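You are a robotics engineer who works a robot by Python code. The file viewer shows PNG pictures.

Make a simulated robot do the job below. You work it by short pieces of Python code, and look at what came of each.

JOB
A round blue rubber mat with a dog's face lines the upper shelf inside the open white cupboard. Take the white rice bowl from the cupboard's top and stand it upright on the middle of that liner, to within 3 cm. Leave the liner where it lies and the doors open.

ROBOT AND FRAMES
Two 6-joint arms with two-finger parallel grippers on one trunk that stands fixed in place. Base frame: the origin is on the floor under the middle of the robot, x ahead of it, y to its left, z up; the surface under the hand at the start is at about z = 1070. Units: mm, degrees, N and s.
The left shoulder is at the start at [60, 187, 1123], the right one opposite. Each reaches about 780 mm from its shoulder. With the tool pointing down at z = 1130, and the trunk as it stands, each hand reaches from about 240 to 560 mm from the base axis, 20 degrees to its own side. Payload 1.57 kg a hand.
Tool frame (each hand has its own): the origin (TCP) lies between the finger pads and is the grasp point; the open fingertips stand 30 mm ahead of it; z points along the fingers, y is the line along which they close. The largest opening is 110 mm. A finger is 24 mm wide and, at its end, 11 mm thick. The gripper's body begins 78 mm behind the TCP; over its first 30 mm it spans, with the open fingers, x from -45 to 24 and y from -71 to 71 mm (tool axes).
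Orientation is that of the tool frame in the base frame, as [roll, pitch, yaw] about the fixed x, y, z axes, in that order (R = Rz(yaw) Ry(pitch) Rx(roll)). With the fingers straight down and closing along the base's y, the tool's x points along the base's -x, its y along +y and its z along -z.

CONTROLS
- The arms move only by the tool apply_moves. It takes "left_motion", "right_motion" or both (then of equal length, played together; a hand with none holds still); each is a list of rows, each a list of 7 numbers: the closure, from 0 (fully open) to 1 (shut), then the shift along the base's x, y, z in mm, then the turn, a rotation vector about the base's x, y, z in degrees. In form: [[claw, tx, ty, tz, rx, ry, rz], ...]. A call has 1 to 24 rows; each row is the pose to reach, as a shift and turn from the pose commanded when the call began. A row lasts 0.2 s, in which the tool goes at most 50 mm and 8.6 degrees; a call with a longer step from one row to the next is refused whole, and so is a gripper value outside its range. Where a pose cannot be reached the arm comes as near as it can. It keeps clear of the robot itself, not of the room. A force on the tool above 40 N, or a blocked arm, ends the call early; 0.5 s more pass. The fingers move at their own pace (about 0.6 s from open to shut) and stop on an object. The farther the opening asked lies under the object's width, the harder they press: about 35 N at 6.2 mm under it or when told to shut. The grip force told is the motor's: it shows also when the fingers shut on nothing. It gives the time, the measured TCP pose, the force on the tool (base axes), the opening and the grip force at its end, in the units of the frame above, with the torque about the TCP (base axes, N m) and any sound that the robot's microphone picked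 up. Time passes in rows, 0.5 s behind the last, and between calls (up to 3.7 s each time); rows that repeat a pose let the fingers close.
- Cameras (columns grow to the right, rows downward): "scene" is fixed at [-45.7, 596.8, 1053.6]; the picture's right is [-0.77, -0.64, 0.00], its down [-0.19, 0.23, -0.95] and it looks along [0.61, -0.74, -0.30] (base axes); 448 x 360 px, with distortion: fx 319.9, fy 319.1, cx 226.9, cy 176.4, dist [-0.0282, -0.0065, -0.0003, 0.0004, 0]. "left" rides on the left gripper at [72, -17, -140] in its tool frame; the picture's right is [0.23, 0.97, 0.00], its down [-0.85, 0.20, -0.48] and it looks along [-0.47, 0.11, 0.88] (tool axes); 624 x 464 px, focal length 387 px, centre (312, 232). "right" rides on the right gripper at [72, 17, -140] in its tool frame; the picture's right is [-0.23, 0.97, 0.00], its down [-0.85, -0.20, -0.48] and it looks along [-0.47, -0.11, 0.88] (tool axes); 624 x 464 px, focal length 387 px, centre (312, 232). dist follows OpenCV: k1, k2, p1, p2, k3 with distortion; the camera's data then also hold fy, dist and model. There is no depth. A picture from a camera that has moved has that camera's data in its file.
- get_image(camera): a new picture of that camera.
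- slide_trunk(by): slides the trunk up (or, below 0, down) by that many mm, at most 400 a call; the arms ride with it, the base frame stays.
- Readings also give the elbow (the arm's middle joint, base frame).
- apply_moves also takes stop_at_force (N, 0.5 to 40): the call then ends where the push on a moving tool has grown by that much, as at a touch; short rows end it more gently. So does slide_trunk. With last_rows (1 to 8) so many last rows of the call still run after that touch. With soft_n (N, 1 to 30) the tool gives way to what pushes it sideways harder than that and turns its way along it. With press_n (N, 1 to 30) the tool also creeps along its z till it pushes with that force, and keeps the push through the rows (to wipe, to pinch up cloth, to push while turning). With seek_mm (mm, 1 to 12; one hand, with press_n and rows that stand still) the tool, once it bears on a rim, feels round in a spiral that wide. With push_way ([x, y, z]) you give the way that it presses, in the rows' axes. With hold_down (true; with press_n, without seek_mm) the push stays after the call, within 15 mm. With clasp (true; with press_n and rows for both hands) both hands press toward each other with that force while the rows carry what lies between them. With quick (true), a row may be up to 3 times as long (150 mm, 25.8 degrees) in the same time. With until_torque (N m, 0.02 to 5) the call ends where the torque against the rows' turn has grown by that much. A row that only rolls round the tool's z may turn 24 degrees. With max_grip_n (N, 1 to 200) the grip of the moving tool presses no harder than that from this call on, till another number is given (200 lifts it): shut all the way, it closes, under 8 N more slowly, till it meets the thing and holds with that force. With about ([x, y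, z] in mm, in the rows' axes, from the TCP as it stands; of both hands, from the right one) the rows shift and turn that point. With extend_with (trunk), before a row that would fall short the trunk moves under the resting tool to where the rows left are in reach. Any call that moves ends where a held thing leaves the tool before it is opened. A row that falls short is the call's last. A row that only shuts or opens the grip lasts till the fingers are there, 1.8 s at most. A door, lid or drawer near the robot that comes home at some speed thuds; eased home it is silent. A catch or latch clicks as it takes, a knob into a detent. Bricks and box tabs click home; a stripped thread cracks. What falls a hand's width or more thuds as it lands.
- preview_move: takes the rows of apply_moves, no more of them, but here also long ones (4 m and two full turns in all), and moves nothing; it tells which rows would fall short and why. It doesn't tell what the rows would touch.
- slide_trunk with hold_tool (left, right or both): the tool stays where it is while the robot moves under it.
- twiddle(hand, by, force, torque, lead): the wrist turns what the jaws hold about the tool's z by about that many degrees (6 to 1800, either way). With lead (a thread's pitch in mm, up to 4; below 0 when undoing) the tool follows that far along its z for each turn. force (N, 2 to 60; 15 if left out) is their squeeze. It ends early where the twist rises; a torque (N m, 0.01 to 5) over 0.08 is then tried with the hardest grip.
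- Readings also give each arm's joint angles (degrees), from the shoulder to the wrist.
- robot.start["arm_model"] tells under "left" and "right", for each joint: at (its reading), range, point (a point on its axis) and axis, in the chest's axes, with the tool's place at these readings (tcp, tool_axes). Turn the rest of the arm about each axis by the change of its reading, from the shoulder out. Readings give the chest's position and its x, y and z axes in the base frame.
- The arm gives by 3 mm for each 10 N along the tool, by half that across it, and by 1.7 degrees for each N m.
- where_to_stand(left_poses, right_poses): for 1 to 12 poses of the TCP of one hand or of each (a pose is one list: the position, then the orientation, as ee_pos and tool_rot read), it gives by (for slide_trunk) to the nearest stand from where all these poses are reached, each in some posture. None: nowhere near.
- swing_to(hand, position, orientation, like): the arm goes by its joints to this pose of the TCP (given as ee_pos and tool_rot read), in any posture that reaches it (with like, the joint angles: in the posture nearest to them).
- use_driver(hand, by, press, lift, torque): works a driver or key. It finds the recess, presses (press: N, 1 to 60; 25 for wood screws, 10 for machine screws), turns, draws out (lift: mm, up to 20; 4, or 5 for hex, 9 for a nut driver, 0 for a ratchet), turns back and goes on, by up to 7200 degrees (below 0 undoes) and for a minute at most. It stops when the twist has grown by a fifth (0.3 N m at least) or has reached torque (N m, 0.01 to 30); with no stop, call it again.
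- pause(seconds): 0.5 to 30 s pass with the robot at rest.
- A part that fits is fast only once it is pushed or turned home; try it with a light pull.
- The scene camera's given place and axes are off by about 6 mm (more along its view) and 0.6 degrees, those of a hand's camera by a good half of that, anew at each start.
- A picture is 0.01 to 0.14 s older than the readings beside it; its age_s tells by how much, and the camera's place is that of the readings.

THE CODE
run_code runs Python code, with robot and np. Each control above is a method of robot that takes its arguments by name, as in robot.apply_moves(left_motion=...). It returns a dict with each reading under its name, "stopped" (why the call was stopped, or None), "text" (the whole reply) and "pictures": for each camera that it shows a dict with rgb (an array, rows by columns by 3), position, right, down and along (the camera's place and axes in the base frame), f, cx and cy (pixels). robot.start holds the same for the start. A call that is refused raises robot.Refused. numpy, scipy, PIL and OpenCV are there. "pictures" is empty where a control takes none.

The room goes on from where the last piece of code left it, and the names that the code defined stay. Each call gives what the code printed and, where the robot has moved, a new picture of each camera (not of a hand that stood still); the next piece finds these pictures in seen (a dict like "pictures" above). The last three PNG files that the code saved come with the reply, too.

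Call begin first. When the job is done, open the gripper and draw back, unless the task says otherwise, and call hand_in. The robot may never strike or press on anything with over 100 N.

Request:
begin()

```text
The code runs in /workdir/runs/start0.
t: 0.0
left_ee_pos: [405.8, 212.3, 1064.7]
left_tool_rot: [179.9, -0.1, 180.0]
left_ft_force: [-0.1, 0.4, -0.8]
left_wrist_torque: [-0.02, 0.03, 0.01]
left_grip_width: 109.9
left_finger_force: 0.1
left_joint angles: [4.0, 14.7, 0.0, 101.5, 0.0, 63.8, -4.0]
left_elbow: [165.7, 196.3, 1393.6]
right_ee_pos: [528.5, -187.4, 1142.2]
right_tool_rot: [180.0, 0.0, -180.0]
right_ft_force: [0.1, 0.0, -0.2]
right_wrist_torque: [-0.02, 0.0, 0.0]
right_grip_width: 109.7
right_finger_force: 0.1
right_joint angles: [-0.2, 46.8, 0.0, 29.2, 0.0, 103.9, 0.1]
right_elbow: [292.0, -184.2, 1296.0]
trunk travel left (down, up): [-651.0, 339.0]
chest position: [1.7, 0.1, 1123.3]
chest axes: [[1.0, 0.0004, -0.0016], [-0.0004, 1.0, -0.0001], [0.0016, 0.0001, 1.0]]
at 0 s; pictures: scene, right, left
```

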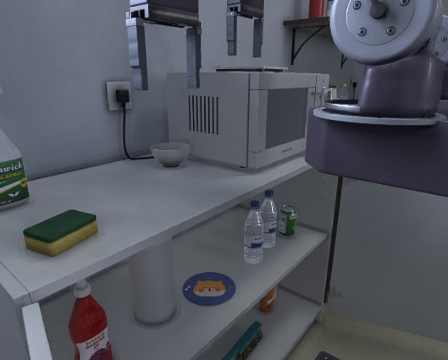

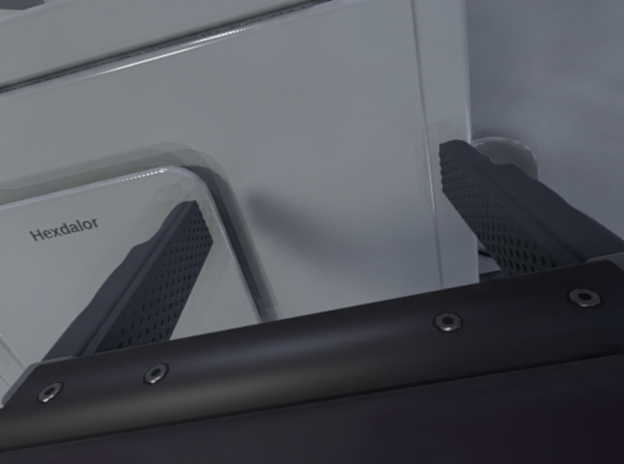

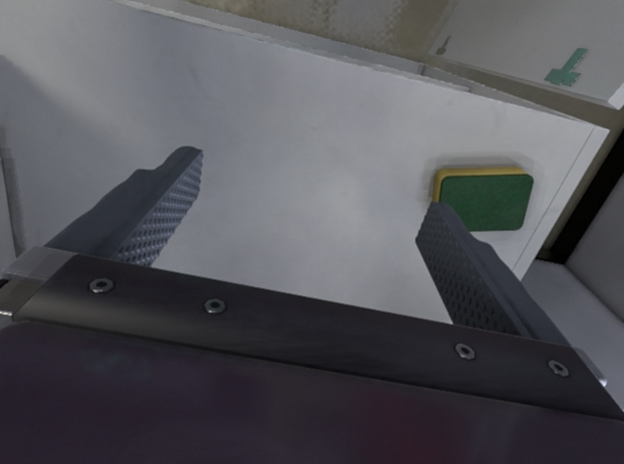

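```python
from PIL import Image
import json
s=robot.start
print(s.keys())
for k,v in s.items():
    if k not in('pictures',): print(k, v)
for c,p in s['pictures'].items():
    print(c,{k:v for k,v in p.items() if k!='rgb'})
im=Image.fromarray(s['pictures']['scene']['rgb']); im.resize((448*3,360*3),Image.LANCZOS).save('sc.png')
```

```text
dict_keys(['stopped', 'text', 't', 'left_ee_pos', 'left_tool_rot', 'left_ft_force', 'left_wrist_torque', 'left_grip_width', 'left_finger_force', 'left_joint angles', 'left_elbow', 'right_ee_pos', 'right_tool_rot', 'right_ft_force', 'right_wrist_torque', 'right_grip_width', 'right_finger_force', 'right_joint angles', 'right_elbow', 'trunk travel left (down, up)', 'chest position', 'chest axes', 'pictures', 'arm_model'])
stopped None
text t: 0.0
left_ee_pos: [405.8, 212.3, 1064.7]
left_tool_rot: [179.9, -0.1, 180.0]
left_ft_force: [-0.1, 0.4, -0.8]
left_wrist_torque: [-0.02, 0.03, 0.01]
left_grip_width: 109.9
left_finger_force: 0.1
left_joint angles: [4.0, 14.7, 0.0, 101.5, 0.0, 63.8, -4.0]
left_elbow: [165.7, 196.3, 1393.6]
right_ee_pos: [528.5, -187.4, 1142.2]
right_tool_rot: [180.0, 0.0, -180.0]
right_ft_force: [0.1, 0.0, -0.2]
right_wrist_torque: [-0.02, 0.0, 0.0]
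right_grip_width: 109.7
right_finger_force: 0.1
right_joint angles: [-0.2, 46.8, 0.0, 29.2, 0.0, 103.9, 0.1]
right_elbow: [292.0, -184.2, 1296.0]
trunk travel left (down, up): [-651.0, 339.0]
chest position: [1.7, 0.1, 1123.3]
chest axes: [[1.0, 0.0004, -0.0016], [-0.0004, 1.0, -0.0001], [0.0016, 0.0001, 1.0]]
t 0.0
left_ee_pos [405.8, 212.3, 1064.7]
left_tool_rot [179.9, -0.1, 180.0]
left_ft_force [-0.1, 0.4, -0.8]
left_wrist_torque [-0.02, 0.03, 0.01]
left_grip_width 109.9
left_finger_force 0.1
left_joint angles [4.0, 14.7, 0.0, 101.5, 0.0, 63.8, -4.0]
left_elbow [165.7, 196.3, 1393.6]
right_ee_pos [528.5, -187.4, 1142.2]
right_tool_rot [180.0, 0.0, -180.0]
right_ft_force [0.1, 0.0, -0.2]
right_wrist_torque [-0.02, 0.0, 0.0]
right_grip_width 109.7
right_finger_force 0.1
right_joint angles [-0.2, 46.8, 0.0, 29.2, 0.0, 103.9, 0.1]
right_elbow [292.0, -184.2, 1296.0]
trunk travel left (down, up) [-651.0, 339.0]
chest position [1.7, 0.1, 1123.3]
chest axes [[1.0, 0.0004, -0.0016], [-0.0004, 1.0, -0.0001], [0.0016, 0.0001, 1.0]]
arm_model {'left': {'at': [3.99, 14.68, 0.0, 101.5, 0.03, 63.79, -3.99], 'range': [[-129.0, 129.0], [-18.0, 155.0], [0.0, 0.0], [2.0, 147.0], [-164.0, 164.0], [-55.0, 115.0], [-172.0, 172.0]], 'point': [[58.4, 187.3, -99.6], [58.2, 187.3, 0.4], [79.8, 188.8, 83.4], [162.3, 194.6, 268.5], [249.0, 200.6, 263.1], [402.1, 211.3, 188.0], [402.2, 211.2, 118.0]], 'axis': [[-0.0016, -0.0001, 1.0], [-0.0695, 0.9976, 0.0], [0.0, 0.0, 0.0], [-0.0695, 0.9976, 0.0], [-0.8959, -0.0624, 0.4398], [-0.0698, 0.9976, -0.0006], [-0.0021, 0.0004, 1.0]], 'slides': [False, False, False, False, False, False, False], 'tcp': [402.6, 211.2, -55.0], 'tool_axes': [[-1.0, -0.0003, -0.0021], [-0.0003, 1.0, -0.0004], [0.0021, -0.0004, -1.0]]}, 'right': {'at': [-0.17, 46.83, 0.0, 29.19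, -0.01, 103.95, 0.15], 'range': [[-129.0, 129.0], [-18.0, 155.0], [0.0, 0.0], [2.0, 147.0], [-164.0, 164.0], [-55.0, 115.0], [-172.0, 172.0]], 'point': [[58.4, -187.4, -99.6], [58.2, -187.4, 0.4], [120.6, -187.3, 59.2], [289.2, -186.8, 171.9], [359.1, -186.6, 223.8], [524.8, -186.1, 265.4], [525.0, -186.1, 195.4]], 'axis': [[0.0016, 0.0001, -1.0], [-0.0029, 1.0, 0.0001], [0.0, 0.0, 0.0], [-0.0029, 1.0, 0.0001], [0.97, 0.0028, 0.2431], [-0.0029, 1.0, 0.0], [0.0022, 0.0, -1.0]], 'slides': [False, False, False, False, False, False, False], 'tcp': [525.3, -186.1, 22.4], 'tool_axes': [[-1.0, -0.0003, -0.0022], [-0.0003, 1.0, 0.0], [0.0022, 0.0, -1.0]]}}
scene {'position': array([ -45.7,  596.8, 1053.6]), 'right': array([-0.7725, -0.635 ,  0.    ]), 'down': array([-0.1917,  0.2332, -0.9533]), 'along': array([ 0.6054, -0.7364, -0.3019]), 'f': 319.9, 'cx': 226.9, 'cy': 176.4, 'fy': 319.1, 'dist': array([-0.0282, -0.0065, -0.0003,  0.0004,  0.    ]), 'model': 'radial', 'age_s': 0.087}
right {'position': array([ 457.3, -169.2, 1283.6]), 'right': array([ 0.2267,  0.974 , -0.0012]), 'down': array([ 0.8554, -0.1985,  0.4784]), 'along': array([ 0.4657, -0.1095, -0.8781]), 'f': 387.3, 'cx': 312.0, 'cy': 232.0, 'age_s': 0.05}
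left {'position': array([ 335.2,  195.7, 1205.6]), 'right': array([-2.283e-01,  9.736e-01, -7.000e-04]), 'down': array([0.8555, 0.2009, 0.4772]), 'along': array([ 0.4648,  0.1084, -0.8787]), 'f': 387.3, 'cx': 312.0, 'cy': 232.0, 'age_s': 0.034}
at 0 s; pictures: sc.png
```

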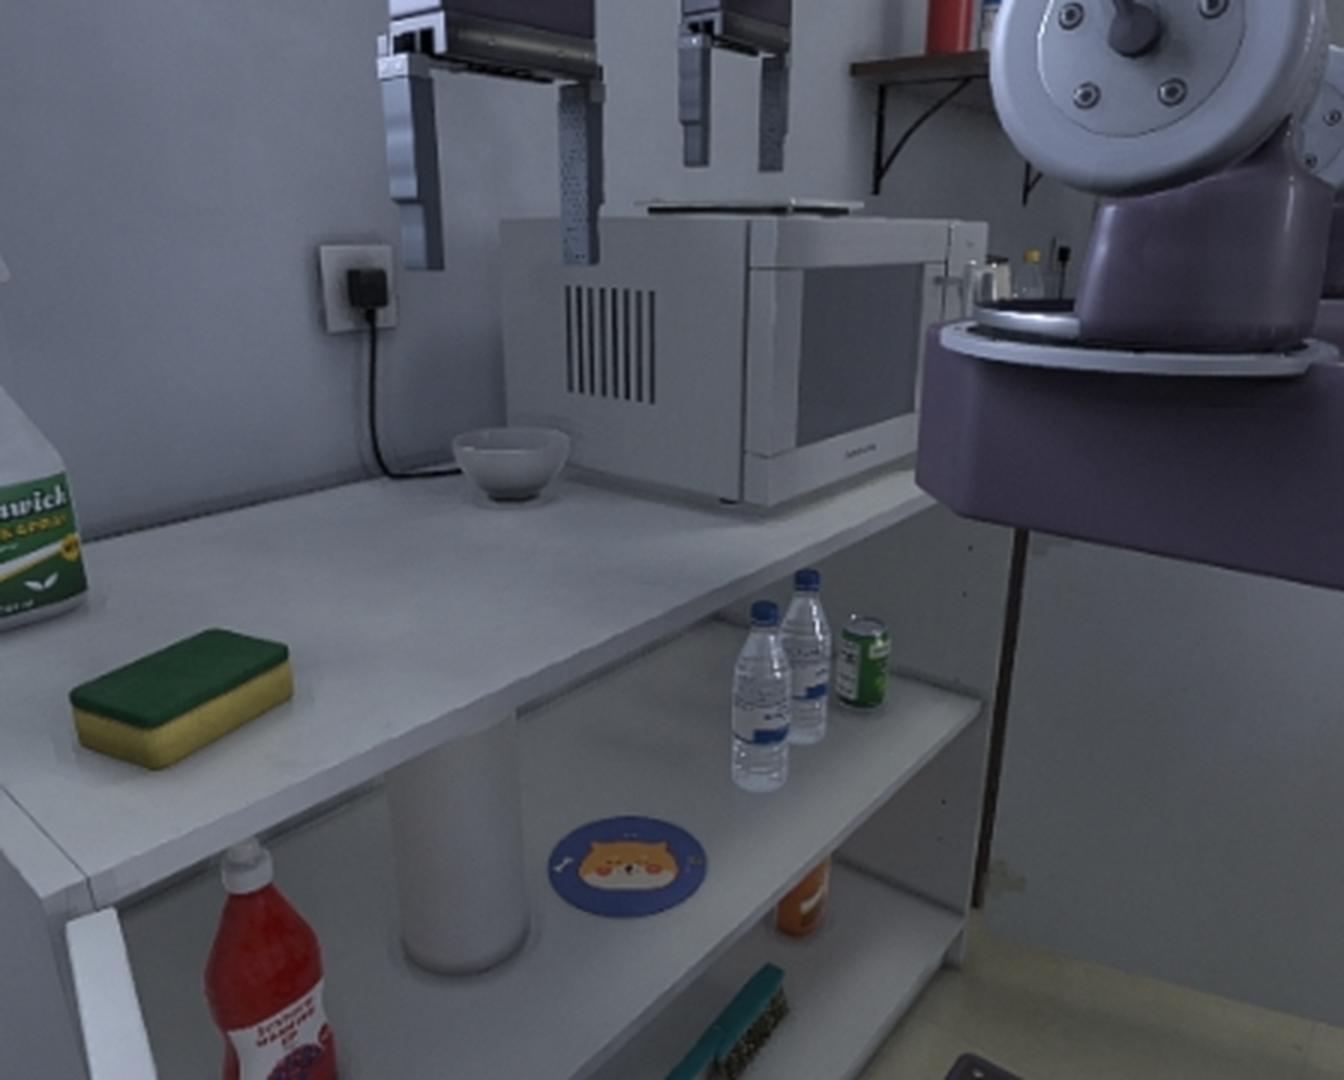

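```python
import cv2
from scipy.spatial.transform import Rotation as Rot
np.set_printoptions(precision=1,suppress=True)
def ray(p,u,v):
    if 'dist' in p:
        K=np.array([[p['f'],0,p['cx']],[0,p.get('fy',p['f']),p['cy']],[0,0,1]])
        x,y=cv2.undistortPoints(np.array([[[u,v]]],float),K,np.array(p['dist']))[0,0]
    else:
        x,y=(u-p['cx'])/p['f'],(v-p['cy'])/p['f']
    d=np.array(p['along'])+x*np.array(p['right'])+y*np.array(p['down'])
    return np.array(p['position'],float),d/np.linalg.norm(d)
def onplane(p,u,v,z,ax=2):
    o,d=ray(p,u,v); return o+d*(z-o[ax])/d[ax]
def tri(*obs):
    A=np.zeros((3,3));b=np.zeros(3);rs=[]
    for p,u,v in obs:
        o,d=ray(p,u,v);M=np.eye(3)-np.outer(d,d);A+=M;b+=M@o;rs.append((o,M))
    X=np.linalg.solve(A,b)
    return X,np.array([np.linalg.norm(M@(X-o)) for o,M in rs])
def proj(p,X):
    X=np.atleast_2d(X)-np.array(p['position'])
    x=X@np.array(p['right']);y=X@np.array(p['down']);z=X@np.array(p['along'])
    x/=z;y/=z
    if 'dist' in p:
        r2=x*x+y*y;k=p['dist'];f=1+k[0]*r2+k[1]*r2*r2
        x,y=x*f+2*k[2]*x*y+k[3]*(r2+2*x*x),y*f+k[2]*(r2+2*y*y)+2*k[3]*x*y
    return np.c_[p['cx']+p['f']*x,p['cy']+p.get('fy',p['f'])*y]
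def save(p,name,sc=2,crop=None):
    im=Image.fromarray(p['rgb'])
    if crop: im=im.crop(crop)
    im.resize((im.width*sc,im.height*sc),Image.LANCZOS).save(name)
S0=s['pictures']['scene'];L0=s['pictures']['left'];R0=s['pictures']['right']
print('sponge',tri((S0,182/3,675/3),(L0,485,203)))
print('corner',tri((S0,42/3,900/3),(L0,608,130)))
save(L0,'l.png');save(R0,'r.png')
```

```text
sponge (array([456.8, 411.5, 826.4]), array([3.2, 3.2]))
corner (array([359.8, 517.9, 795.7]), array([3.6, 3.6]))
at 0 s; pictures: l.png, r.png
```

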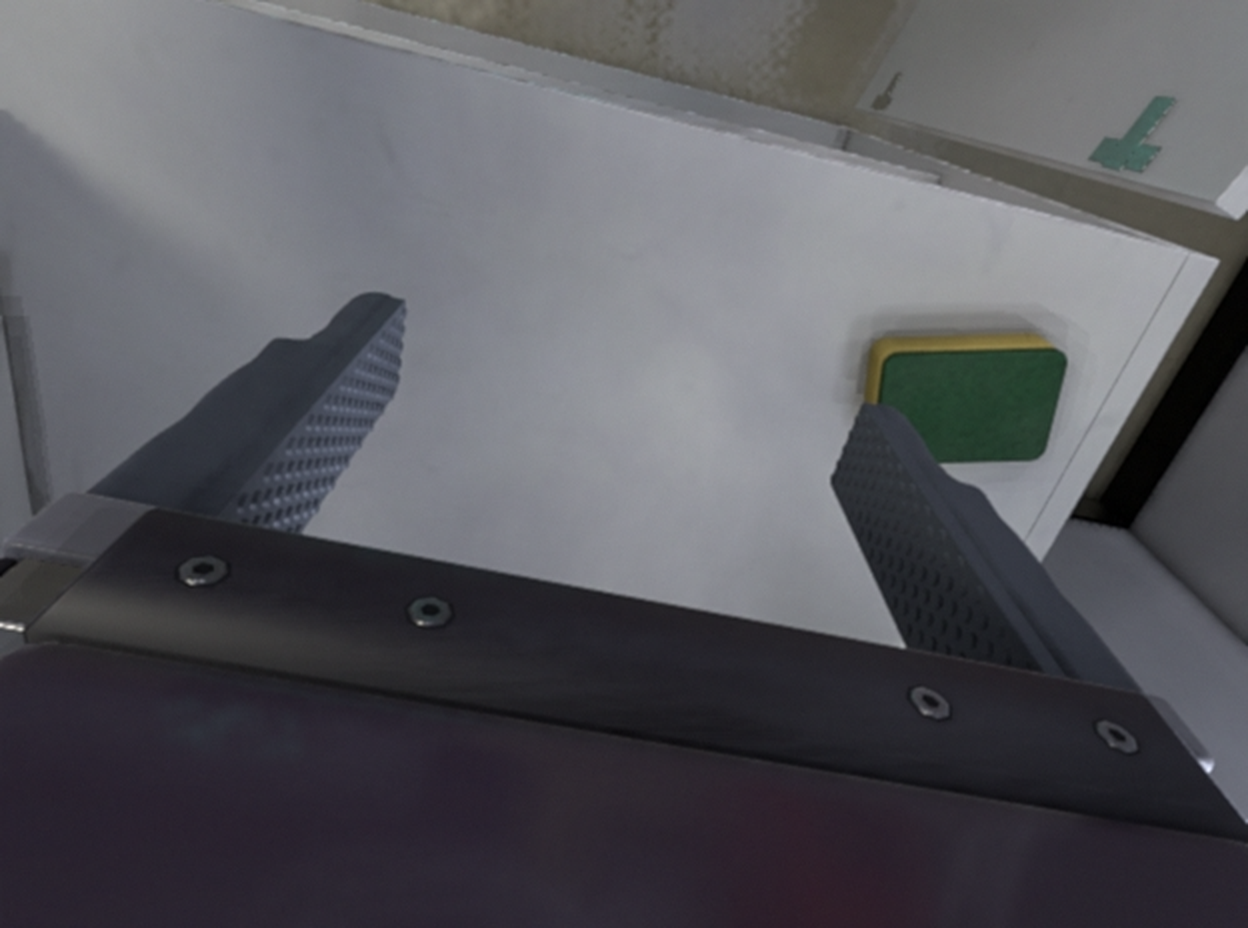

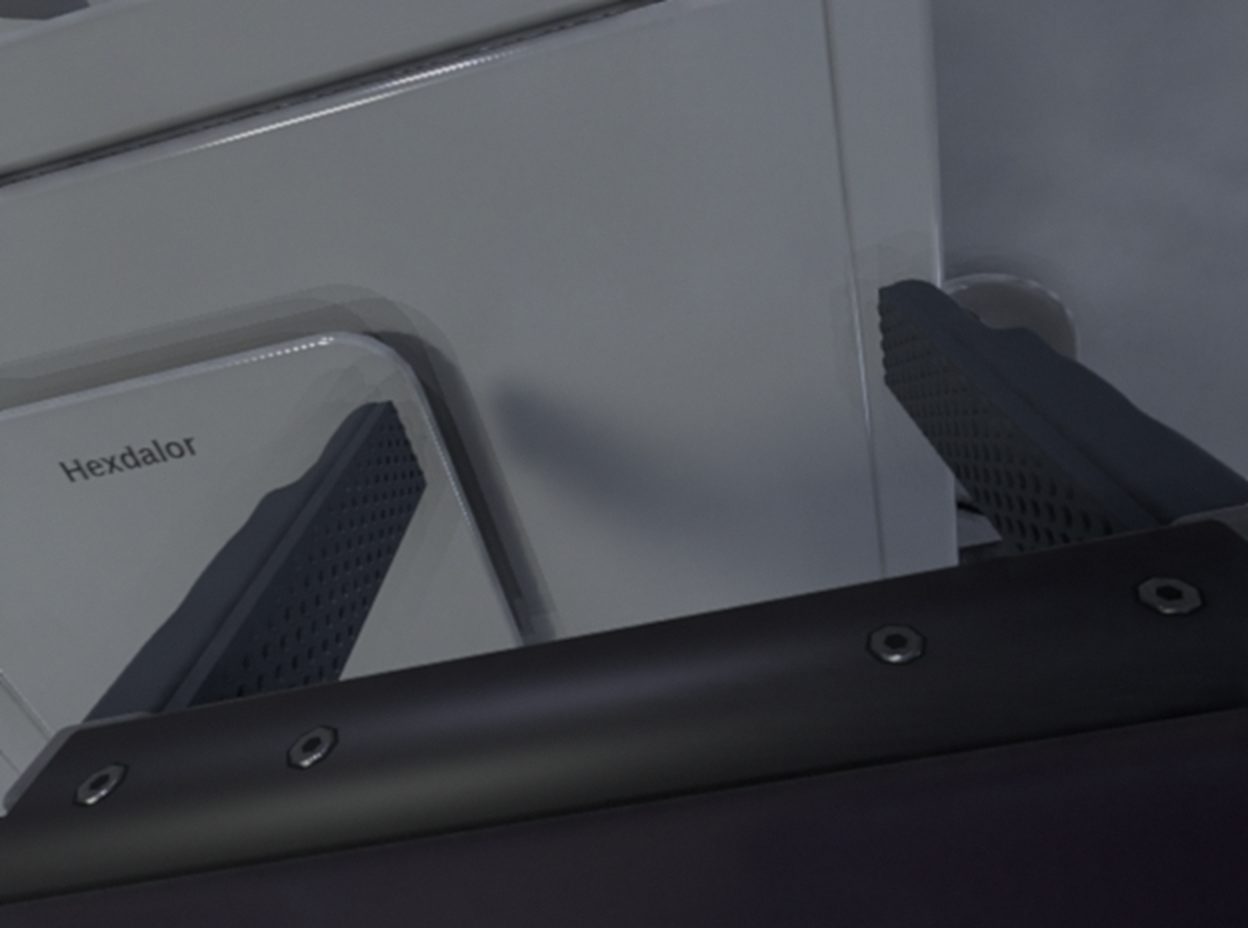

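```python
zt=797
for n,(u,v) in dict(bowlfoot=(514,494),mwfront=(765,508),mwfoot=(728,500),edge1=(90,880),edge2=(540,667),edge3=(915,487),wall1=(100,540),wall2=(380,475),spray=(40,615)).items():
    print(n,onplane(S0,u/3,v/3,zt))
for u,v in [(600,127),(400,73),(200,20)]:
    print(onplane(L0,u,v,zt))
for zs in (450,480,500,520):
    print(zs,[onplane(S0,u/3,v/3,zs) for u,v in [(627,866),(982,703),(585,1078),(465,945),(760,778)]])
```

```text
bowlfoot [672.5 -13.5 797. ]
mwfront [ 449.4 -131.9  797. ]
mwfoot [ 493.4 -131.9  797. ]
edge1 [351.5 498.7 797. ]
edge2 [358.  240.8 797. ]
edge3 [ 374.  -293.9  797. ]
wall1 [837.  314.1 797. ]
wall2 [844.   27.2 797. ]
spray [688. 409. 797.]
[360.8 510.8 797. ]
[358.7 289.7 797. ]
[357.6  94.2 797. ]
450 [array([503.5,  12.4, 450. ]), array([ 369.3, -537.6,  450. ]), array([358.5, 217.4, 450. ]), array([538.8, 185.2, 450. ]), array([ 493.5, -202. ,  450. ])]
480 [array([476.2,  41.5, 480. ]), array([ 348.7, -481.2,  480. ]), array([338.4, 236.3, 480. ]), array([509.8, 205.7, 480. ]), array([ 466.7, -162.3,  480. ])]
500 [array([458. ,  60.8, 500. ]), array([ 335. , -443.7,  500. ]), array([325. , 248.9, 500. ]), array([490.4, 219.3, 500. ]), array([ 448.8, -135.9,  500. ])]
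520 [array([439.8,  80.2, 520. ]), array([ 321.2, -406.1,  520. ]), array([311.6, 261.4, 520. ]), array([471., 233., 520.]), array([ 430.9, -109.4,  520. ])]
at 0 s; pictures: none, as the robot has not moved
```

```python
st={'r':s}
def Rm(rpy): return Rot.from_euler('xyz',rpy,degrees=True).as_matrix()
def rpy(R): return Rot.from_matrix(R).as_euler('xyz',degrees=True)
def Rx(a): return Rot.from_euler('x',a,degrees=True).as_matrix()
def Ry(a): return Rot.from_euler('y',a,degrees=True).as_matrix()
def Rz(a): return Rot.from_euler('z',a,degrees=True).as_matrix()
DOWN=np.diag([-1.,1,-1])
def pose(h):
    r=st['r'];return np.array(r[h+'_ee_pos'],float),Rm(r[h+'_tool_rot'])
claw={'left':0.,'right':0.}
def rows_to(h,P,R=None,c=None,step=30,astep=6,n=None):
    p0,R0=pose(h)
    if R is None:R=R0
    if c is None:c=claw[h]
    d=np.array(P,float)-p0;rv=Rot.from_matrix(R@R0.T).as_rotvec(degrees=True)
    if n is None:n=max(1,int(np.ceil(max(np.linalg.norm(d)/step,np.linalg.norm(rv)/astep))))
    return [[float(c)]+list(map(float,d*(i+1)/n))+list(map(float,rv*(i+1)/n)) for i in range(n)]
def show(r,hs=('left','right')):
    print('stopped:',r.get('stopped'),'t',r.get('t'),'chest',r.get('chest position'))
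    for h in hs:
        print(h,*[ (k,r.get(h+'_'+k)) for k in('ee_pos','tool_rot','ft_force','wrist_torque','grip_width','finger_force','joint angles','elbow')])
    for line in r['text'].split('\n'):
        if not any(line.startswith(k) for k in('left_','right_','t:','chest','trunk')): print('  >>',line)
def go(h,P,R=None,c=None,step=30,astep=6,n=None,hold=1,quiet=False,**kw):
    rows=rows_to(h,P,R,c,step,astep,n)
    if c is not None: claw[h]=c
    assert len(rows)<=24,len(rows)
    rows=(rows+[rows[-1]]*hold)[:24]
    r=robot.apply_moves(**{h+'_motion':rows},**kw);st['r']=r
    if not quiet: show(r,(h,))
    return r
def prev(h,P,R=None,**kw):
    r=robot.preview_move(**{h+'_motion':rows_to(h,P,R,**kw)});print(r['text']);return r
# forward kinematics
def fk(h,q,chestz=None):
    m=s['arm_model'][h];pts=np.array(m['point']+[m['tcp']],float);ax=np.array(m['axis'],float);T=np.array(m['tool_axes'],float).T
    for i in range(7):
        if i==2: continue
        R=Rot.from_rotvec(ax[i]/np.linalg.norm(ax[i])*np.radians(q[i]-m['at'][i])).as_matrix()
        pts[i+1:]=(pts[i+1:]-pts[i])@R.T+pts[i];ax[i+1:]=ax[i+1:]@R.T;T=R@T
    c=np.array(st['r']['chest position'],float)
    if chestz is not None:c[2]=chestz
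    return pts+c,T
print(fk('left',s['left_joint angles']))
Rl=Rz(-20)@Ry(-15)@DOWN
prev('left',[480,90,1040],Rl)
```

```text
(array([[  60.1,  187.4, 1023.7],
       [  59.9,  187.4, 1123.7],
       [  81.5,  188.9, 1206.7],
       [ 164.1,  194.7, 1391.8],
       [ 250.8,  200.7, 1386.3],
       [ 403.9,  211.5, 1311.2],
       [ 403.9,  211.4, 1241.2],
       [ 404.2,  211.5, 1068.2]]), array([[-1., -0.,  0.],
       [-0.,  1.,  0.],
       [-0.,  0., -1.]]))
every row is in reach
at 0 s; pictures: scene
```

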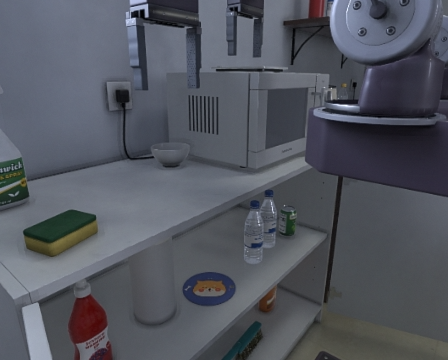

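```python
r=go('left',[520,90,1040],Rz(-18)@Ry(-20)@DOWN)
```

```text
stopped: None t 2.5 chest [1.8, -0.2, 1123.3]
left ('ee_pos', [519.1, 88.9, 1042.8]) ('tool_rot', [-179.5, 20.2, 162.3]) ('ft_force', [-0.2, -0.5, 0.5]) ('wrist_torque', [-0.01, 0.01, -0.05]) ('grip_width', 109.9) ('finger_force', 0.0) ('joint angles', [-10.7, 24.8, 0.0, 95.2, 4.3, 40.1, -9.8]) ('elbow', [203.2, 161.4, 1366.9])
  >> left joints allow a turn about the tool's z of: [160.0, -180.0]
at 3 s; pictures: scene, left
```

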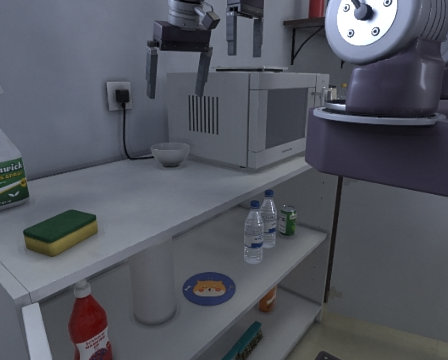

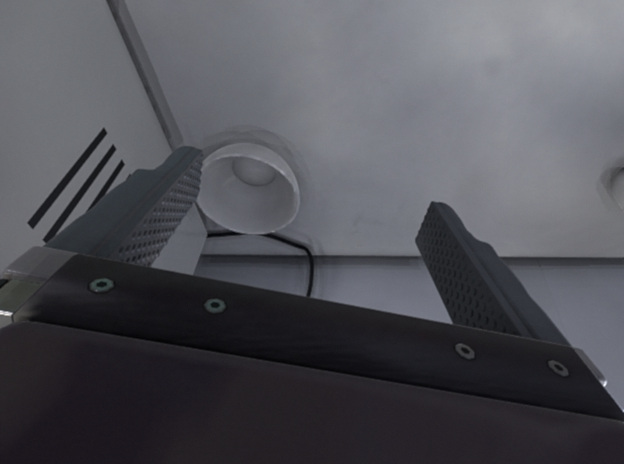

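```python
L1=seen['left'];S1=seen['scene']
save(L1,'l.png',6,(170,110,330,250));save(S1,'sc.png',14,(140,130,204,180))
```

```text
at 3 s; pictures: l.png, sc.png
```

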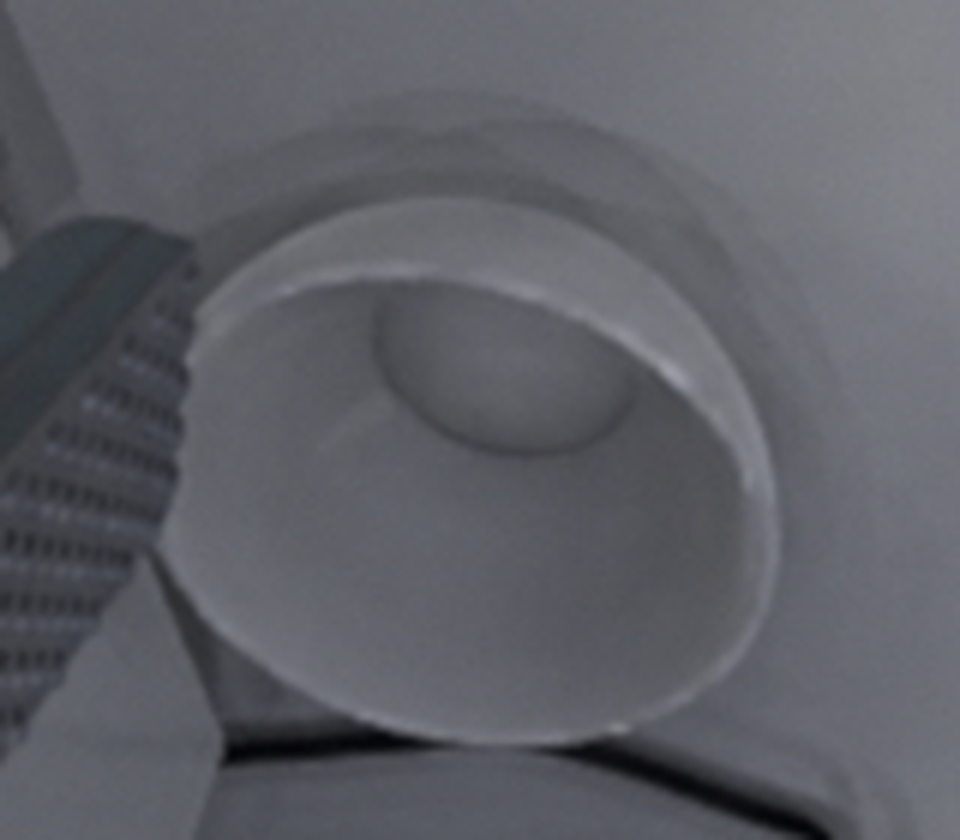

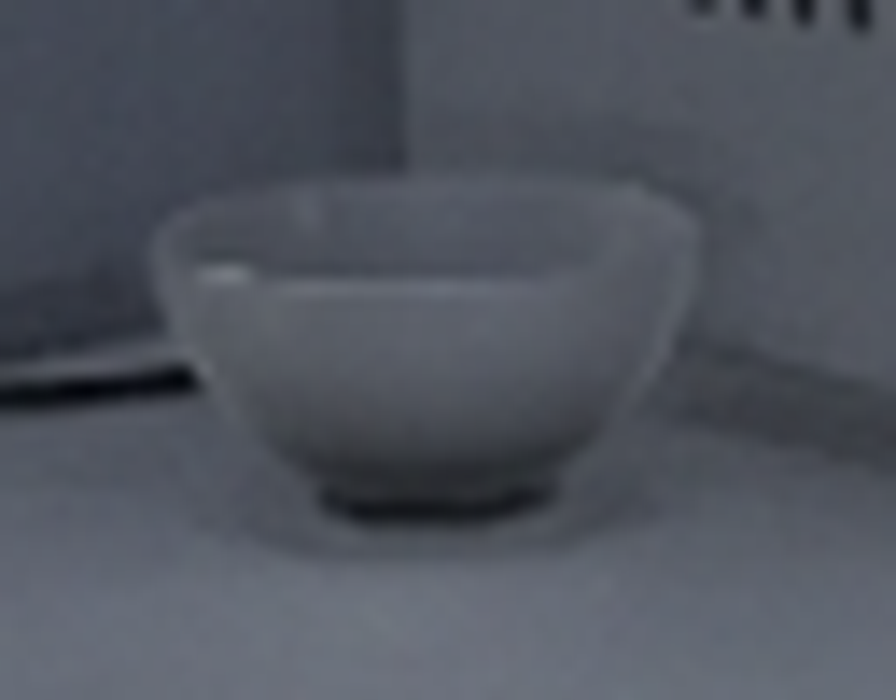

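```python
from scipy.optimize import least_squares
def unc(pts,sc,o): return [(o[0]+u/sc-0.5,o[1]+v/sc-0.5) for u,v in pts]
rimL=unc([(400,264),(300,275),(215,325),(160,520),(200,615),(300,692),(400,735),(500,747),(620,733),(720,675),(770,590),(768,500),(690,375),(600,312),(500,275)],6,(170,110))
rimS=unc([(150,245),(200,198),(300,178),(430,172),(560,178),(650,195),(702,232),(660,262),(560,283),(420,292),(290,290),(200,276)],14,(140,130))
def fitcirc(obs,x0,fixz=None):
    def res(x):
        z=x[2] if fixz is None else fixz
        out=[]
        t=np.linspace(0,2*np.pi,1440)
        C=np.c_[x[0]+x[3]*np.cos(t),x[1]+x[3]*np.sin(t),z+0*t]
        for p,pts in obs:
            uv=proj(p,C)
            for q in pts:
                d=np.linalg.norm(uv-np.array(q),axis=1);i=d.argmin()
                tg=uv[(i+1)%1439]-uv[i-1 if i else 1438];tg/=np.linalg.norm(tg)
                e=np.array(q)-uv[i];out.append(e[0]*tg[1]-e[1]*tg[0])
        return np.array(out)
    o=least_squares(res,x0,diff_step=1e-4);return o.x,np.sqrt(np.mean(o.fun**2))
print(fitcirc([(L1,rimL),(S1,rimS)],[675,-15,855,58]))
for z in (845,855,865):
    print(z,fitcirc([(L1,rimL)],[675,-15,z,58],z),fitcirc([(S1,rimS)],[675,-15,z,58],z))
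print([onplane(L1,u,v,797) for u,v in [(182,148),(108,0),(200,255),(400,256),(620,257)]])
```

```text
(array([677.7, -10.6, 854.6,  56.9]), np.float64(0.877447560978402))
845 (array([686.6, -14.4, 845. ,  58.6]), np.float64(0.9046992524290015)) (array([708.1, -43.3, 842.9,  61.6]), np.float64(0.31689066561150275))
855 (array([677.4, -10.3, 855. ,  56.7]), np.float64(0.9046992536014)) (array([672. , -12.6, 855. ,  58.7]), np.float64(0.31689066421684525))
865 (array([668.2,  -6.2, 865. ,  54.8]), np.float64(0.9046992564912645)) (array([635.9,  18.1, 865.3,  55.7]), np.float64(0.31689064499440267))
[array([652.9, -91.9, 797. ]), array([ 500.5, -103.9,  797. ]), array([ 847.3, -132.6,  797. ]), array([845.9, 165.3, 797. ]), array([844.4, 450.9, 797. ])]
at 3 s; pictures: none, as the robot has not moved
```

```python
IDX=[0,1,3,4,5,6]
def ik(h,P,R,chestz,q0=None):
    m=s['arm_model'][h];rg=np.array(m['range'])[IDX]
    if q0 is None:q0=[0,30,0,100,0,20,0]
    def f(x):
        q=np.zeros(7);q[IDX]=x;pts,T=fk(h,q,chestz)
        return np.r_[pts[-1]-P,200*Rot.from_matrix(T@R.T).as_rotvec()]
    o=least_squares(f,np.clip(np.array(q0,float)[IDX],rg[:,0]+.1,rg[:,1]-.1),bounds=(rg[:,0],rg[:,1]))
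    q=np.zeros(7);q[IDX]=o.x
    return q,np.linalg.norm(o.fun),fk(h,q,chestz)[0]
def grasp(center_rim,psi,th,al=15):
    R=Rz(psi)@Rx(-al)@Ry(-th)@DOWN
    C=np.array(center_rim,float)+Rz(psi)@np.array([5,52.5,-12])
    return C-15*R[:,2],R
for th in (30,35,40,45):
    print('th',th)
    for name,c,psi,cz in [('pick',(677.5,-10.5,855),-15,1123),('pick',(677.5,-10.5,855),-15,1050),
        ('tr',(275,-50,900),-45,1123),('tr',(275,-50,900),-45,1000),('tr',(275,-120,900),-50,1123),('tr',(275,-120,900),-50,1000),('tr',(275,0,900),-35,1123),
        ('place',(505,10,508),-20,800),('place',(505,10,508),-20,700),('place',(505,10,508),-20,600)]:
        P,R=grasp(c,psi,th);q,e,pts=ik('left',P,R,cz)
        print(name,c,psi,cz,'q',q,'e %.1f'%e,'elb',pts[3],'wr',pts[5])
```

```text
th 30
pick (677.5, -10.5, 855) -15 1123 q [ -6.4  81.3   0.   33.7  27.7  39.7 -22.1] e 0.0 elb [ 345.7  155.1 1134.1] wr [ 586.3  128.2 1058.8]
pick (677.5, -10.5, 855) -15 1050 q [ -6.4  71.4   0.   38.   25.   44.6 -18.4] e 0.0 elb [ 339.6  155.8 1110.4] wr [ 586.3  128.2 1058.8]
tr (275, -50, 900) -45 1123 q [ -19.2   30.3    0.   147.   126.4   31.5 -147.6] e 0.6 elb [ 223.3  130.2 1353.3] wr [ 266.1  115.5 1103.9]
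tr (275, -50, 900) -45 1000 q [-19.2   1.5   0.  141.9  62.6  28.2 -76.3] e 0.0 elb [  98.1  173.7 1285.3] wr [ 265.3  115.7 1103.8]
tr (275, -120, 900) -50 1123 q [ -32.7   33.     0.   136.8  125.1   26.3 -136.3] e 0.0 elb [ 214.2   87.8 1345.1] wr [ 279.7   45.9 1103.8]
tr (275, -120, 900) -50 1000 q [-32.7   8.9   0.  132.1  60.1  24.8 -65.9] e 0.0 elb [ 124.5  145.5 1277.7] wr [ 279.8   46.  1103.8]
tr (275, 0, 900) -35 1123 q [  -7.    29.2    0.   147.   112.1   29.  -136.5] e 26.2 elb [ 226.9  166.6 1356.9] wr [ 276.9  160.5 1108.4]
place (505, 10, 508) -20 800 q [  -4.9   54.9    0.   105.9  109.5   21.6 -117.1] e 0.0 elb [311.8 165.7 937.8] wr [426.1 156.1 711.8]
place (505, 10, 508) -20 700 q [ -4.8  38.2   0.  108.9  74.1  21.2 -79.2] e 0.0 elb [262.  170.  904.5] wr [426.1 156.1 711.8]
place (505, 10, 508) -20 600 q [ -4.8  25.2   0.  104.1  42.4  31.  -44.3] e 0.0 elb [211.2 174.3 844.8] wr [426.2 156.1 711.8]
th 35
pick (677.5, -10.5, 855) -15 1123 q [ -6.4  75.5   0.   49.4  40.7  27.  -36. ] e 0.0 elb [ 343.1  155.2 1163.2] wr [ 567.1  130.1 1047.1]
pick (677.5, -10.5, 855) -15 1050 q [ -6.4  65.6   0.   53.2  34.1  31.8 -28.4] e 0.0 elb [ 332.2  156.5 1138.5] wr [ 567.1  130.1 1047.1]
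tr (275, -50, 900) -45 1123 q [ -16.8   32.9    0.   147.   127.6   36.4 -151.8] e 12.2 elb [ 235.2  134.1 1345.4] wr [ 267.8  124.3 1094.2]
tr (275, -50, 900) -45 1000 q [-17.6   0.5   0.  147.   80.1  27.4 -94.8] e 0.0 elb [  93.8  176.2 1285.9] wr [ 249.6  126.9 1092.1]
tr (275, -120, 900) -50 1123 q [ -32.1   34.5    0.   141.1  137.8   34.3 -150. ] e 0.0 elb [ 220.3   86.3 1340. ] wr [ 265.1   58.4 1092.1]
tr (275, -120, 900) -50 1000 q [-32.1   7.7   0.  137.5  81.3  22.5 -87.4] e 0.0 elb [ 120.1  149.2 1279.2] wr [ 265.1   58.5 1092.1]
tr (275, 0, 900) -35 1123 q [  -3.5   32.2    0.   147.   114.2   34.2 -143.2] e 37.8 elb [ 239.8  176.2 1347.7] wr [ 277.  174. 1097.]
place (505, 10, 508) -20 800 q [  -4.5   55.4    0.   110.4  128.7   27.2 -136.6] e 0.0 elb [313.2 167.  935.4] wr [407.2 159.6 700.1]
place (505, 10, 508) -20 700 q [  -4.5   37.7    0.   114.4  100.6   21.3 -106. ] e 0.0 elb [260.3 171.2 906.3] wr [407.2 159.6 700.1]
place (505, 10, 508) -20 600 q [ -4.5  23.4   0.  110.4  57.4  25.1 -59.4] e 0.0 elb [203.2 175.8 849.7] wr [407.3 159.7 700.1]
th 40
pick (677.5, -10.5, 855) -15 1123 q [ -6.5  72.7   0.   59.2  63.4  19.  -58.9] e 0.0 elb [ 340.9  155.  1176.7] wr [ 548.9  131.3 1033.9]
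pick (677.5, -10.5, 855) -15 1050 q [ -6.5  62.4   0.   63.4  49.7  22.4 -44.4] e 0.0 elb [ 326.9  156.6 1153.5] wr [ 548.9  131.3 1033.9]
tr (275, -50, 900) -45 1123 q [ -13.9   36.4    0.   147.   128.2   42.4 -156.4] e 22.8 elb [ 250.4  139.9 1333.8] wr [ 268.6  135.5 1081.1]
tr (275, -50, 900) -45 1000 q [ -15.8    1.5    0.   147.    84.9   29.4 -101. ] e 13.6 elb [  99.2  175.9 1285.2] wr [ 253.   132.5 1088.5]
tr (275, -120, 900) -50 1123 q [ -31.6   37.2    0.   144.8  145.6   43.9 -158.9] e 0.0 elb [ 229.5   82.7 1331.1] wr [ 250.9   69.8 1078.9]
tr (275, -120, 900) -50 1000 q [ -31.5    7.3    0.   142.7  104.7   23.9 -111.3] e 0.0 elb [ 119.   150.7 1279.6] wr [ 250.9   69.9 1078.8]
tr (275, 0, 900) -35 1123 q [   1.2   36.7    0.   147.   115.3   41.  -150.9] e 48.2 elb [ 257.1  191.2 1333. ] wr [ 274.7  191.6 1080.1]
place (505, 10, 508) -20 800 q [  -4.3   56.7    0.   114.2  140.3   34.8 -148.6] e 0.0 elb [316.3 167.8 929.6] wr [389.2 162.3 686.9]
place (505, 10, 508) -20 700 q [  -4.3   38.     0.   119.3  122.6   25.7 -128.3] e 0.0 elb [261.2 172.  905.5] wr [389.2 162.4 686.8]
place (505, 10, 508) -20 600 q [ -4.3  22.2   0.  116.3  79.4  21.8 -81.5] e 0.0 elb [198.  176.7 852.6] wr [389.2 162.4 686.8]
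th 45
pick (677.5, -10.5, 855) -15 1123 q [ -6.7  71.5   0.   66.4 -82.1 -16.6  86.5] e 0.0 elb [ 339.6  154.3 1182.8] wr [ 531.9  131.6 1019.3]
pick (677.5, -10.5, 855) -15 1050 q [ -6.7  60.7   0.   71.1  77.8  16.9 -72.5] e 0.0 elb [ 323.6  156.2 1161.5] wr [ 531.9  131.7 1019.2]
tr (275, -50, 900) -45 1123 q [ -10.3   41.3    0.   147.   128.1   50.1 -162.3] e 31.9 elb [ 270.   149.  1316.4] wr [ 267.1  149.6 1062.9]
tr (275, -50, 900) -45 1000 q [ -13.7    3.     0.   147.    89.5   32.2 -107.4] e 27.0 elb [ 106.7  175.7 1284.1] wr [ 257.1  139.2 1083.3]
tr (275, -120, 900) -50 1123 q [ -30.9   40.9    0.   147.   149.3   53.2 -164.3] e 2.9 elb [ 241.9   78.2 1317.9] wr [ 241.1   78.9 1064.4]
tr (275, -120, 900) -50 1000 q [ -31.1    8.     0.   147.   122.5   28.6 -129.6] e 1.6 elb [ 122.   149.5 1278.8] wr [ 239.2   79.1 1065.3]
tr (275, 0, 900) -35 1123 q [   7.2   43.6    0.   147.   115.6   50.  -161.1] e 56.4 elb [ 279.3  214.9 1307.6] wr [ 266.2  213.2 1054.4]
place (505, 10, 508) -20 800 q [ -4.2  58.8   0.  117.1 -32.5 -43.3  23.9] e 0.0 elb [320.8 168.1 920.4] wr [372.4 164.4 672.3]
place (505, 10, 508) -20 700 q [  -4.2   39.     0.   123.5  137.    32.7 -142.9] e 0.0 elb [265.  172.1 901.7] wr [372.3 164.3 672.2]
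place (505, 10, 508) -20 600 q [  -4.2   21.7    0.   121.7  104.8   22.4 -107. ] e 0.0 elb [195.9 177.2 853.8] wr [372.3 164.4 672.1]
at 3 s; pictures: none, as the robot has not moved
```

```python
h=onplane(S0,985/3,910/3,350,0);print('hinge bottom',h, onplane(S0,1344/3,1030/3,h[2]))
print('left door top',[onplane(S0,u/3,v/3,790) for u,v in [(67,922),(115,908),(97,1079),(157,1079)]])
for P,R in [([250,-350,1120],Rz(-20)@DOWN),([270,-340,1100],Rz(20)@Ry(-10)@DOWN),([290,-340,1150],Rz(30)@Ry(-20)@DOWN)]:
    q,e,pts=ik('right',np.array(P),R,1123,[30,10,0,120,0,50,0]);print(q,e,pts[3],pts[5])
prev('right',[400,-260,1150])
```

```text
hinge bottom [ 350.  -591.1   92.6] [ -99.6 -656.    92.6]
left door top [array([341.3, 512.5, 790. ]), array([335.4, 496.3, 790. ]), array([251.7, 535. , 790. ]), array([236.9, 521.9, 790. ])]
[ 40.5  -6.4   0.  115.   -0.1  71.5 -20.4] 2.18647018606648e-13 [  60.6 -188.6 1411.1] [ 250. -350. 1363.]
[ 44.3  -7.5   0.  121.6  10.1  62.  -68.8] 1.9451091081997953e-11 [  56.4 -184.6 1411.1] [ 230.4 -354.4 1339.3]
[ 50.7  -6.9   0.  111.9  20.6  72.8 -86.5] 2.5253006817756974e-13 [  58.9 -186.9 1411.1] [ 218.1 -381.5 1378.4]
every row is in reach
at 3 s; pictures: scene
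```

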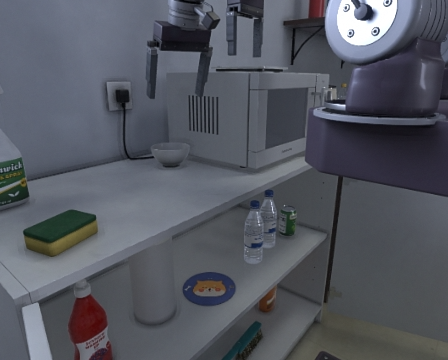

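```python
r=go('right',[380,-280,1160],quiet=True)
r=go('right',[250,-370,1110],Rz(25)@Ry(-10)@DOWN)
```

```text
stopped: None t 6.7 chest [1.4, -0.8, 1122.2]
right ('ee_pos', [250.3, -370.6, 1111.5]) ('tool_rot', [-179.9, 9.9, -155.1]) ('ft_force', [-0.6, 0.4, 0.9]) ('wrist_torque', [0.01, 0.01, 0.01]) ('grip_width', 109.7) ('finger_force', 0.1) ('joint angles', [53.3, -5.8, 0.0, 117.0, 10.6, 67.1, -82.1]) ('elbow', [64.9, -189.8, 1411.5])
  >> right joints allow a turn about the tool's z of: [250.0, -90.0]
at 7 s; pictures: scene, right
```

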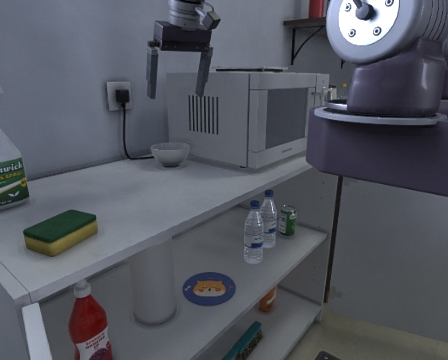

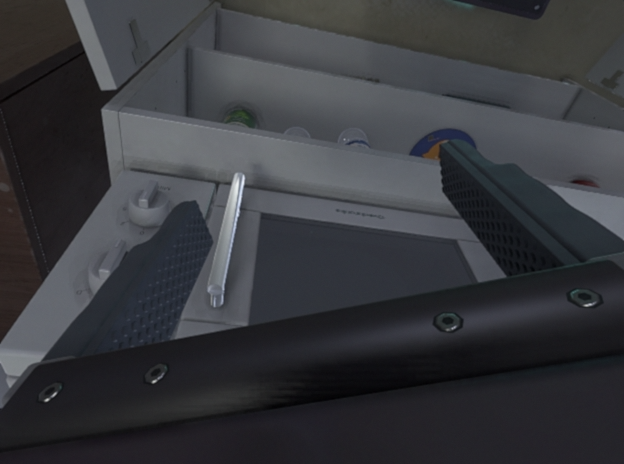

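```python
R1=seen['right']
print('shelf corner',tri((S0,982/3,700/3),(R1,189,47)))
print('top edge',[onplane(R1,u,v,797) for u,v in [(103,110),(300,140),(600,195)]])
save(R1,'r.png',3,(180,20,624,220))
save(S0,'sc.png',7,(110,220,290,340))
```

```text
shelf corner (array([ 373.4, -555.3,  444.7]), array([2.8, 2.8]))
top edge [array([ 361.2, -578.9,  797. ]), array([ 355., -353.,  797.]), array([357.1,  72.2, 797. ])]
at 7 s; pictures: r.png, sc.png
```

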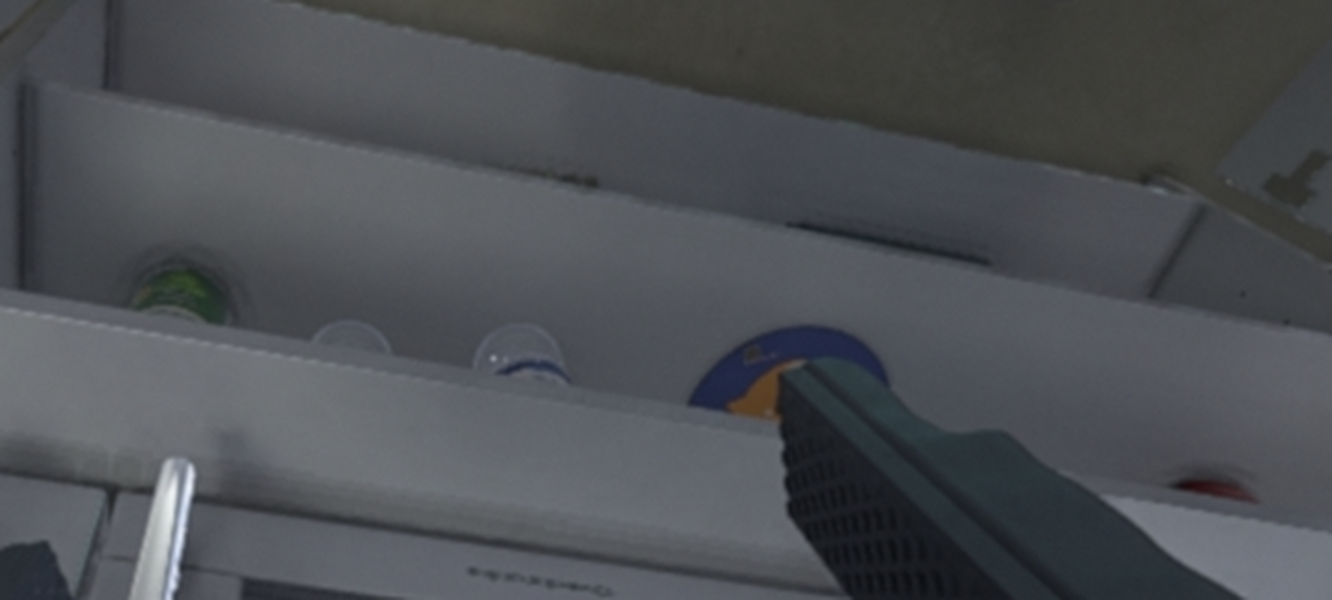

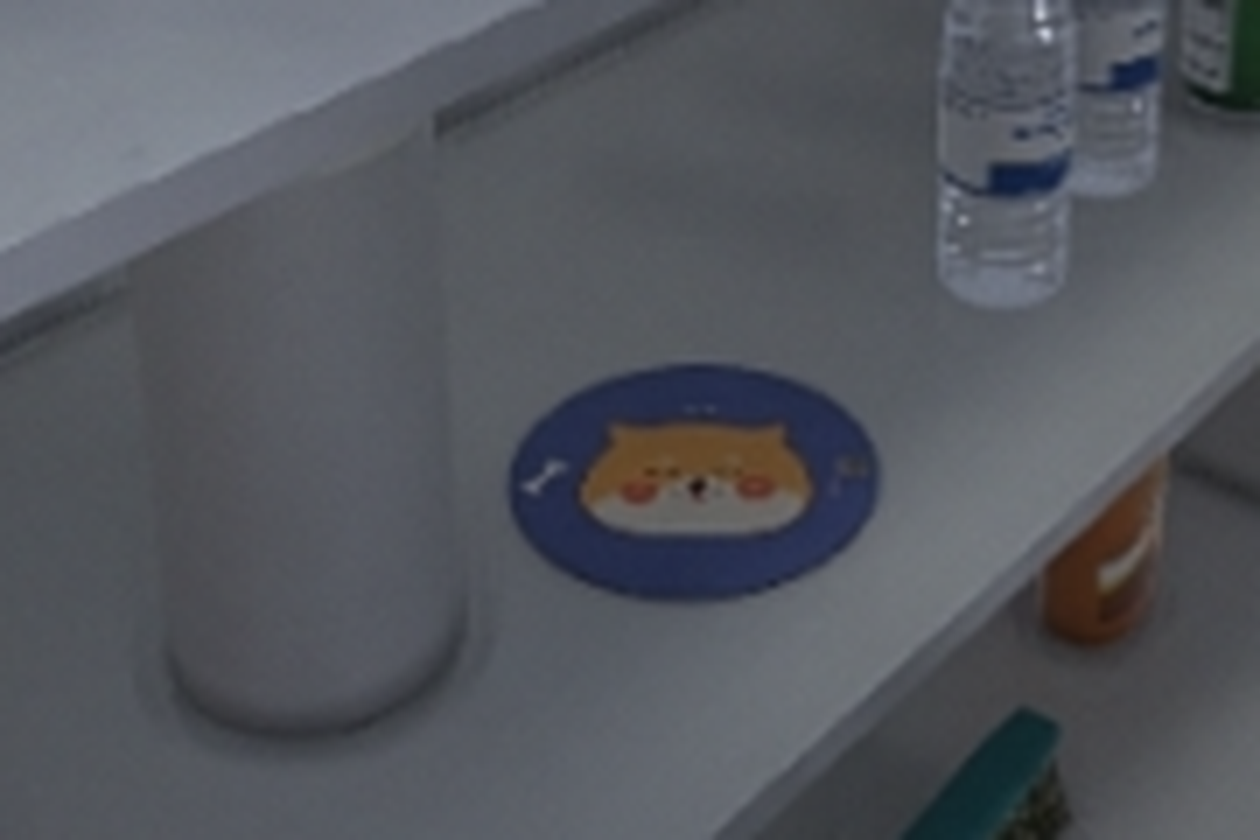

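```python
linS=unc([(508,485),(530,425),(600,378),(700,362),(790,378),(860,425),(881,480),(855,540),(780,588),(685,603),(590,586),(530,540)],7,(110,220))
linR=unc([(689,403),(715,365),(755,336),(805,324),(850,335),(880,360),(889,385)],3,(180,20))
print(fitcirc([(S0,linS),(R1,linR)],[505,10,446,70]))
for z in (436,446,456): print(z,fitcirc([(S0,linS)],[505,10,z,70],z)[0],fitcirc([(R1,linR)],[505,10,z,70],z)[0])
cyl=unc([(168,660),(190,705),(240,732),(300,740),(370,724),(430,688),(465,630)],7,(110,220))
print('roll',fitcirc([(S0,cyl)],[540,185,444,55],444))
print('bottle',onplane(S0,110+1002/7,220+275/7,444))
```

```text
(array([504.5,   9.1, 452.4,  81.1]), np.float64(0.7271455628803776))
436 [ 522.1   -6.4 -234.4   82.1] [ 506.6   16.  1106.8   80. ]
446 [512.9   3.4 446.   80.8] [502.3  10.8 446.   79. ]
456 [503.7  13.2 456.   79.4] [497.9   5.7 453.3  78. ]
roll (array([560.6, 168. , 444. ,  56.9]), np.float64(0.10339331828610059))
bottle [ 499.5 -209.8  444. ]
at 7 s; pictures: none, as the robot has not moved
```

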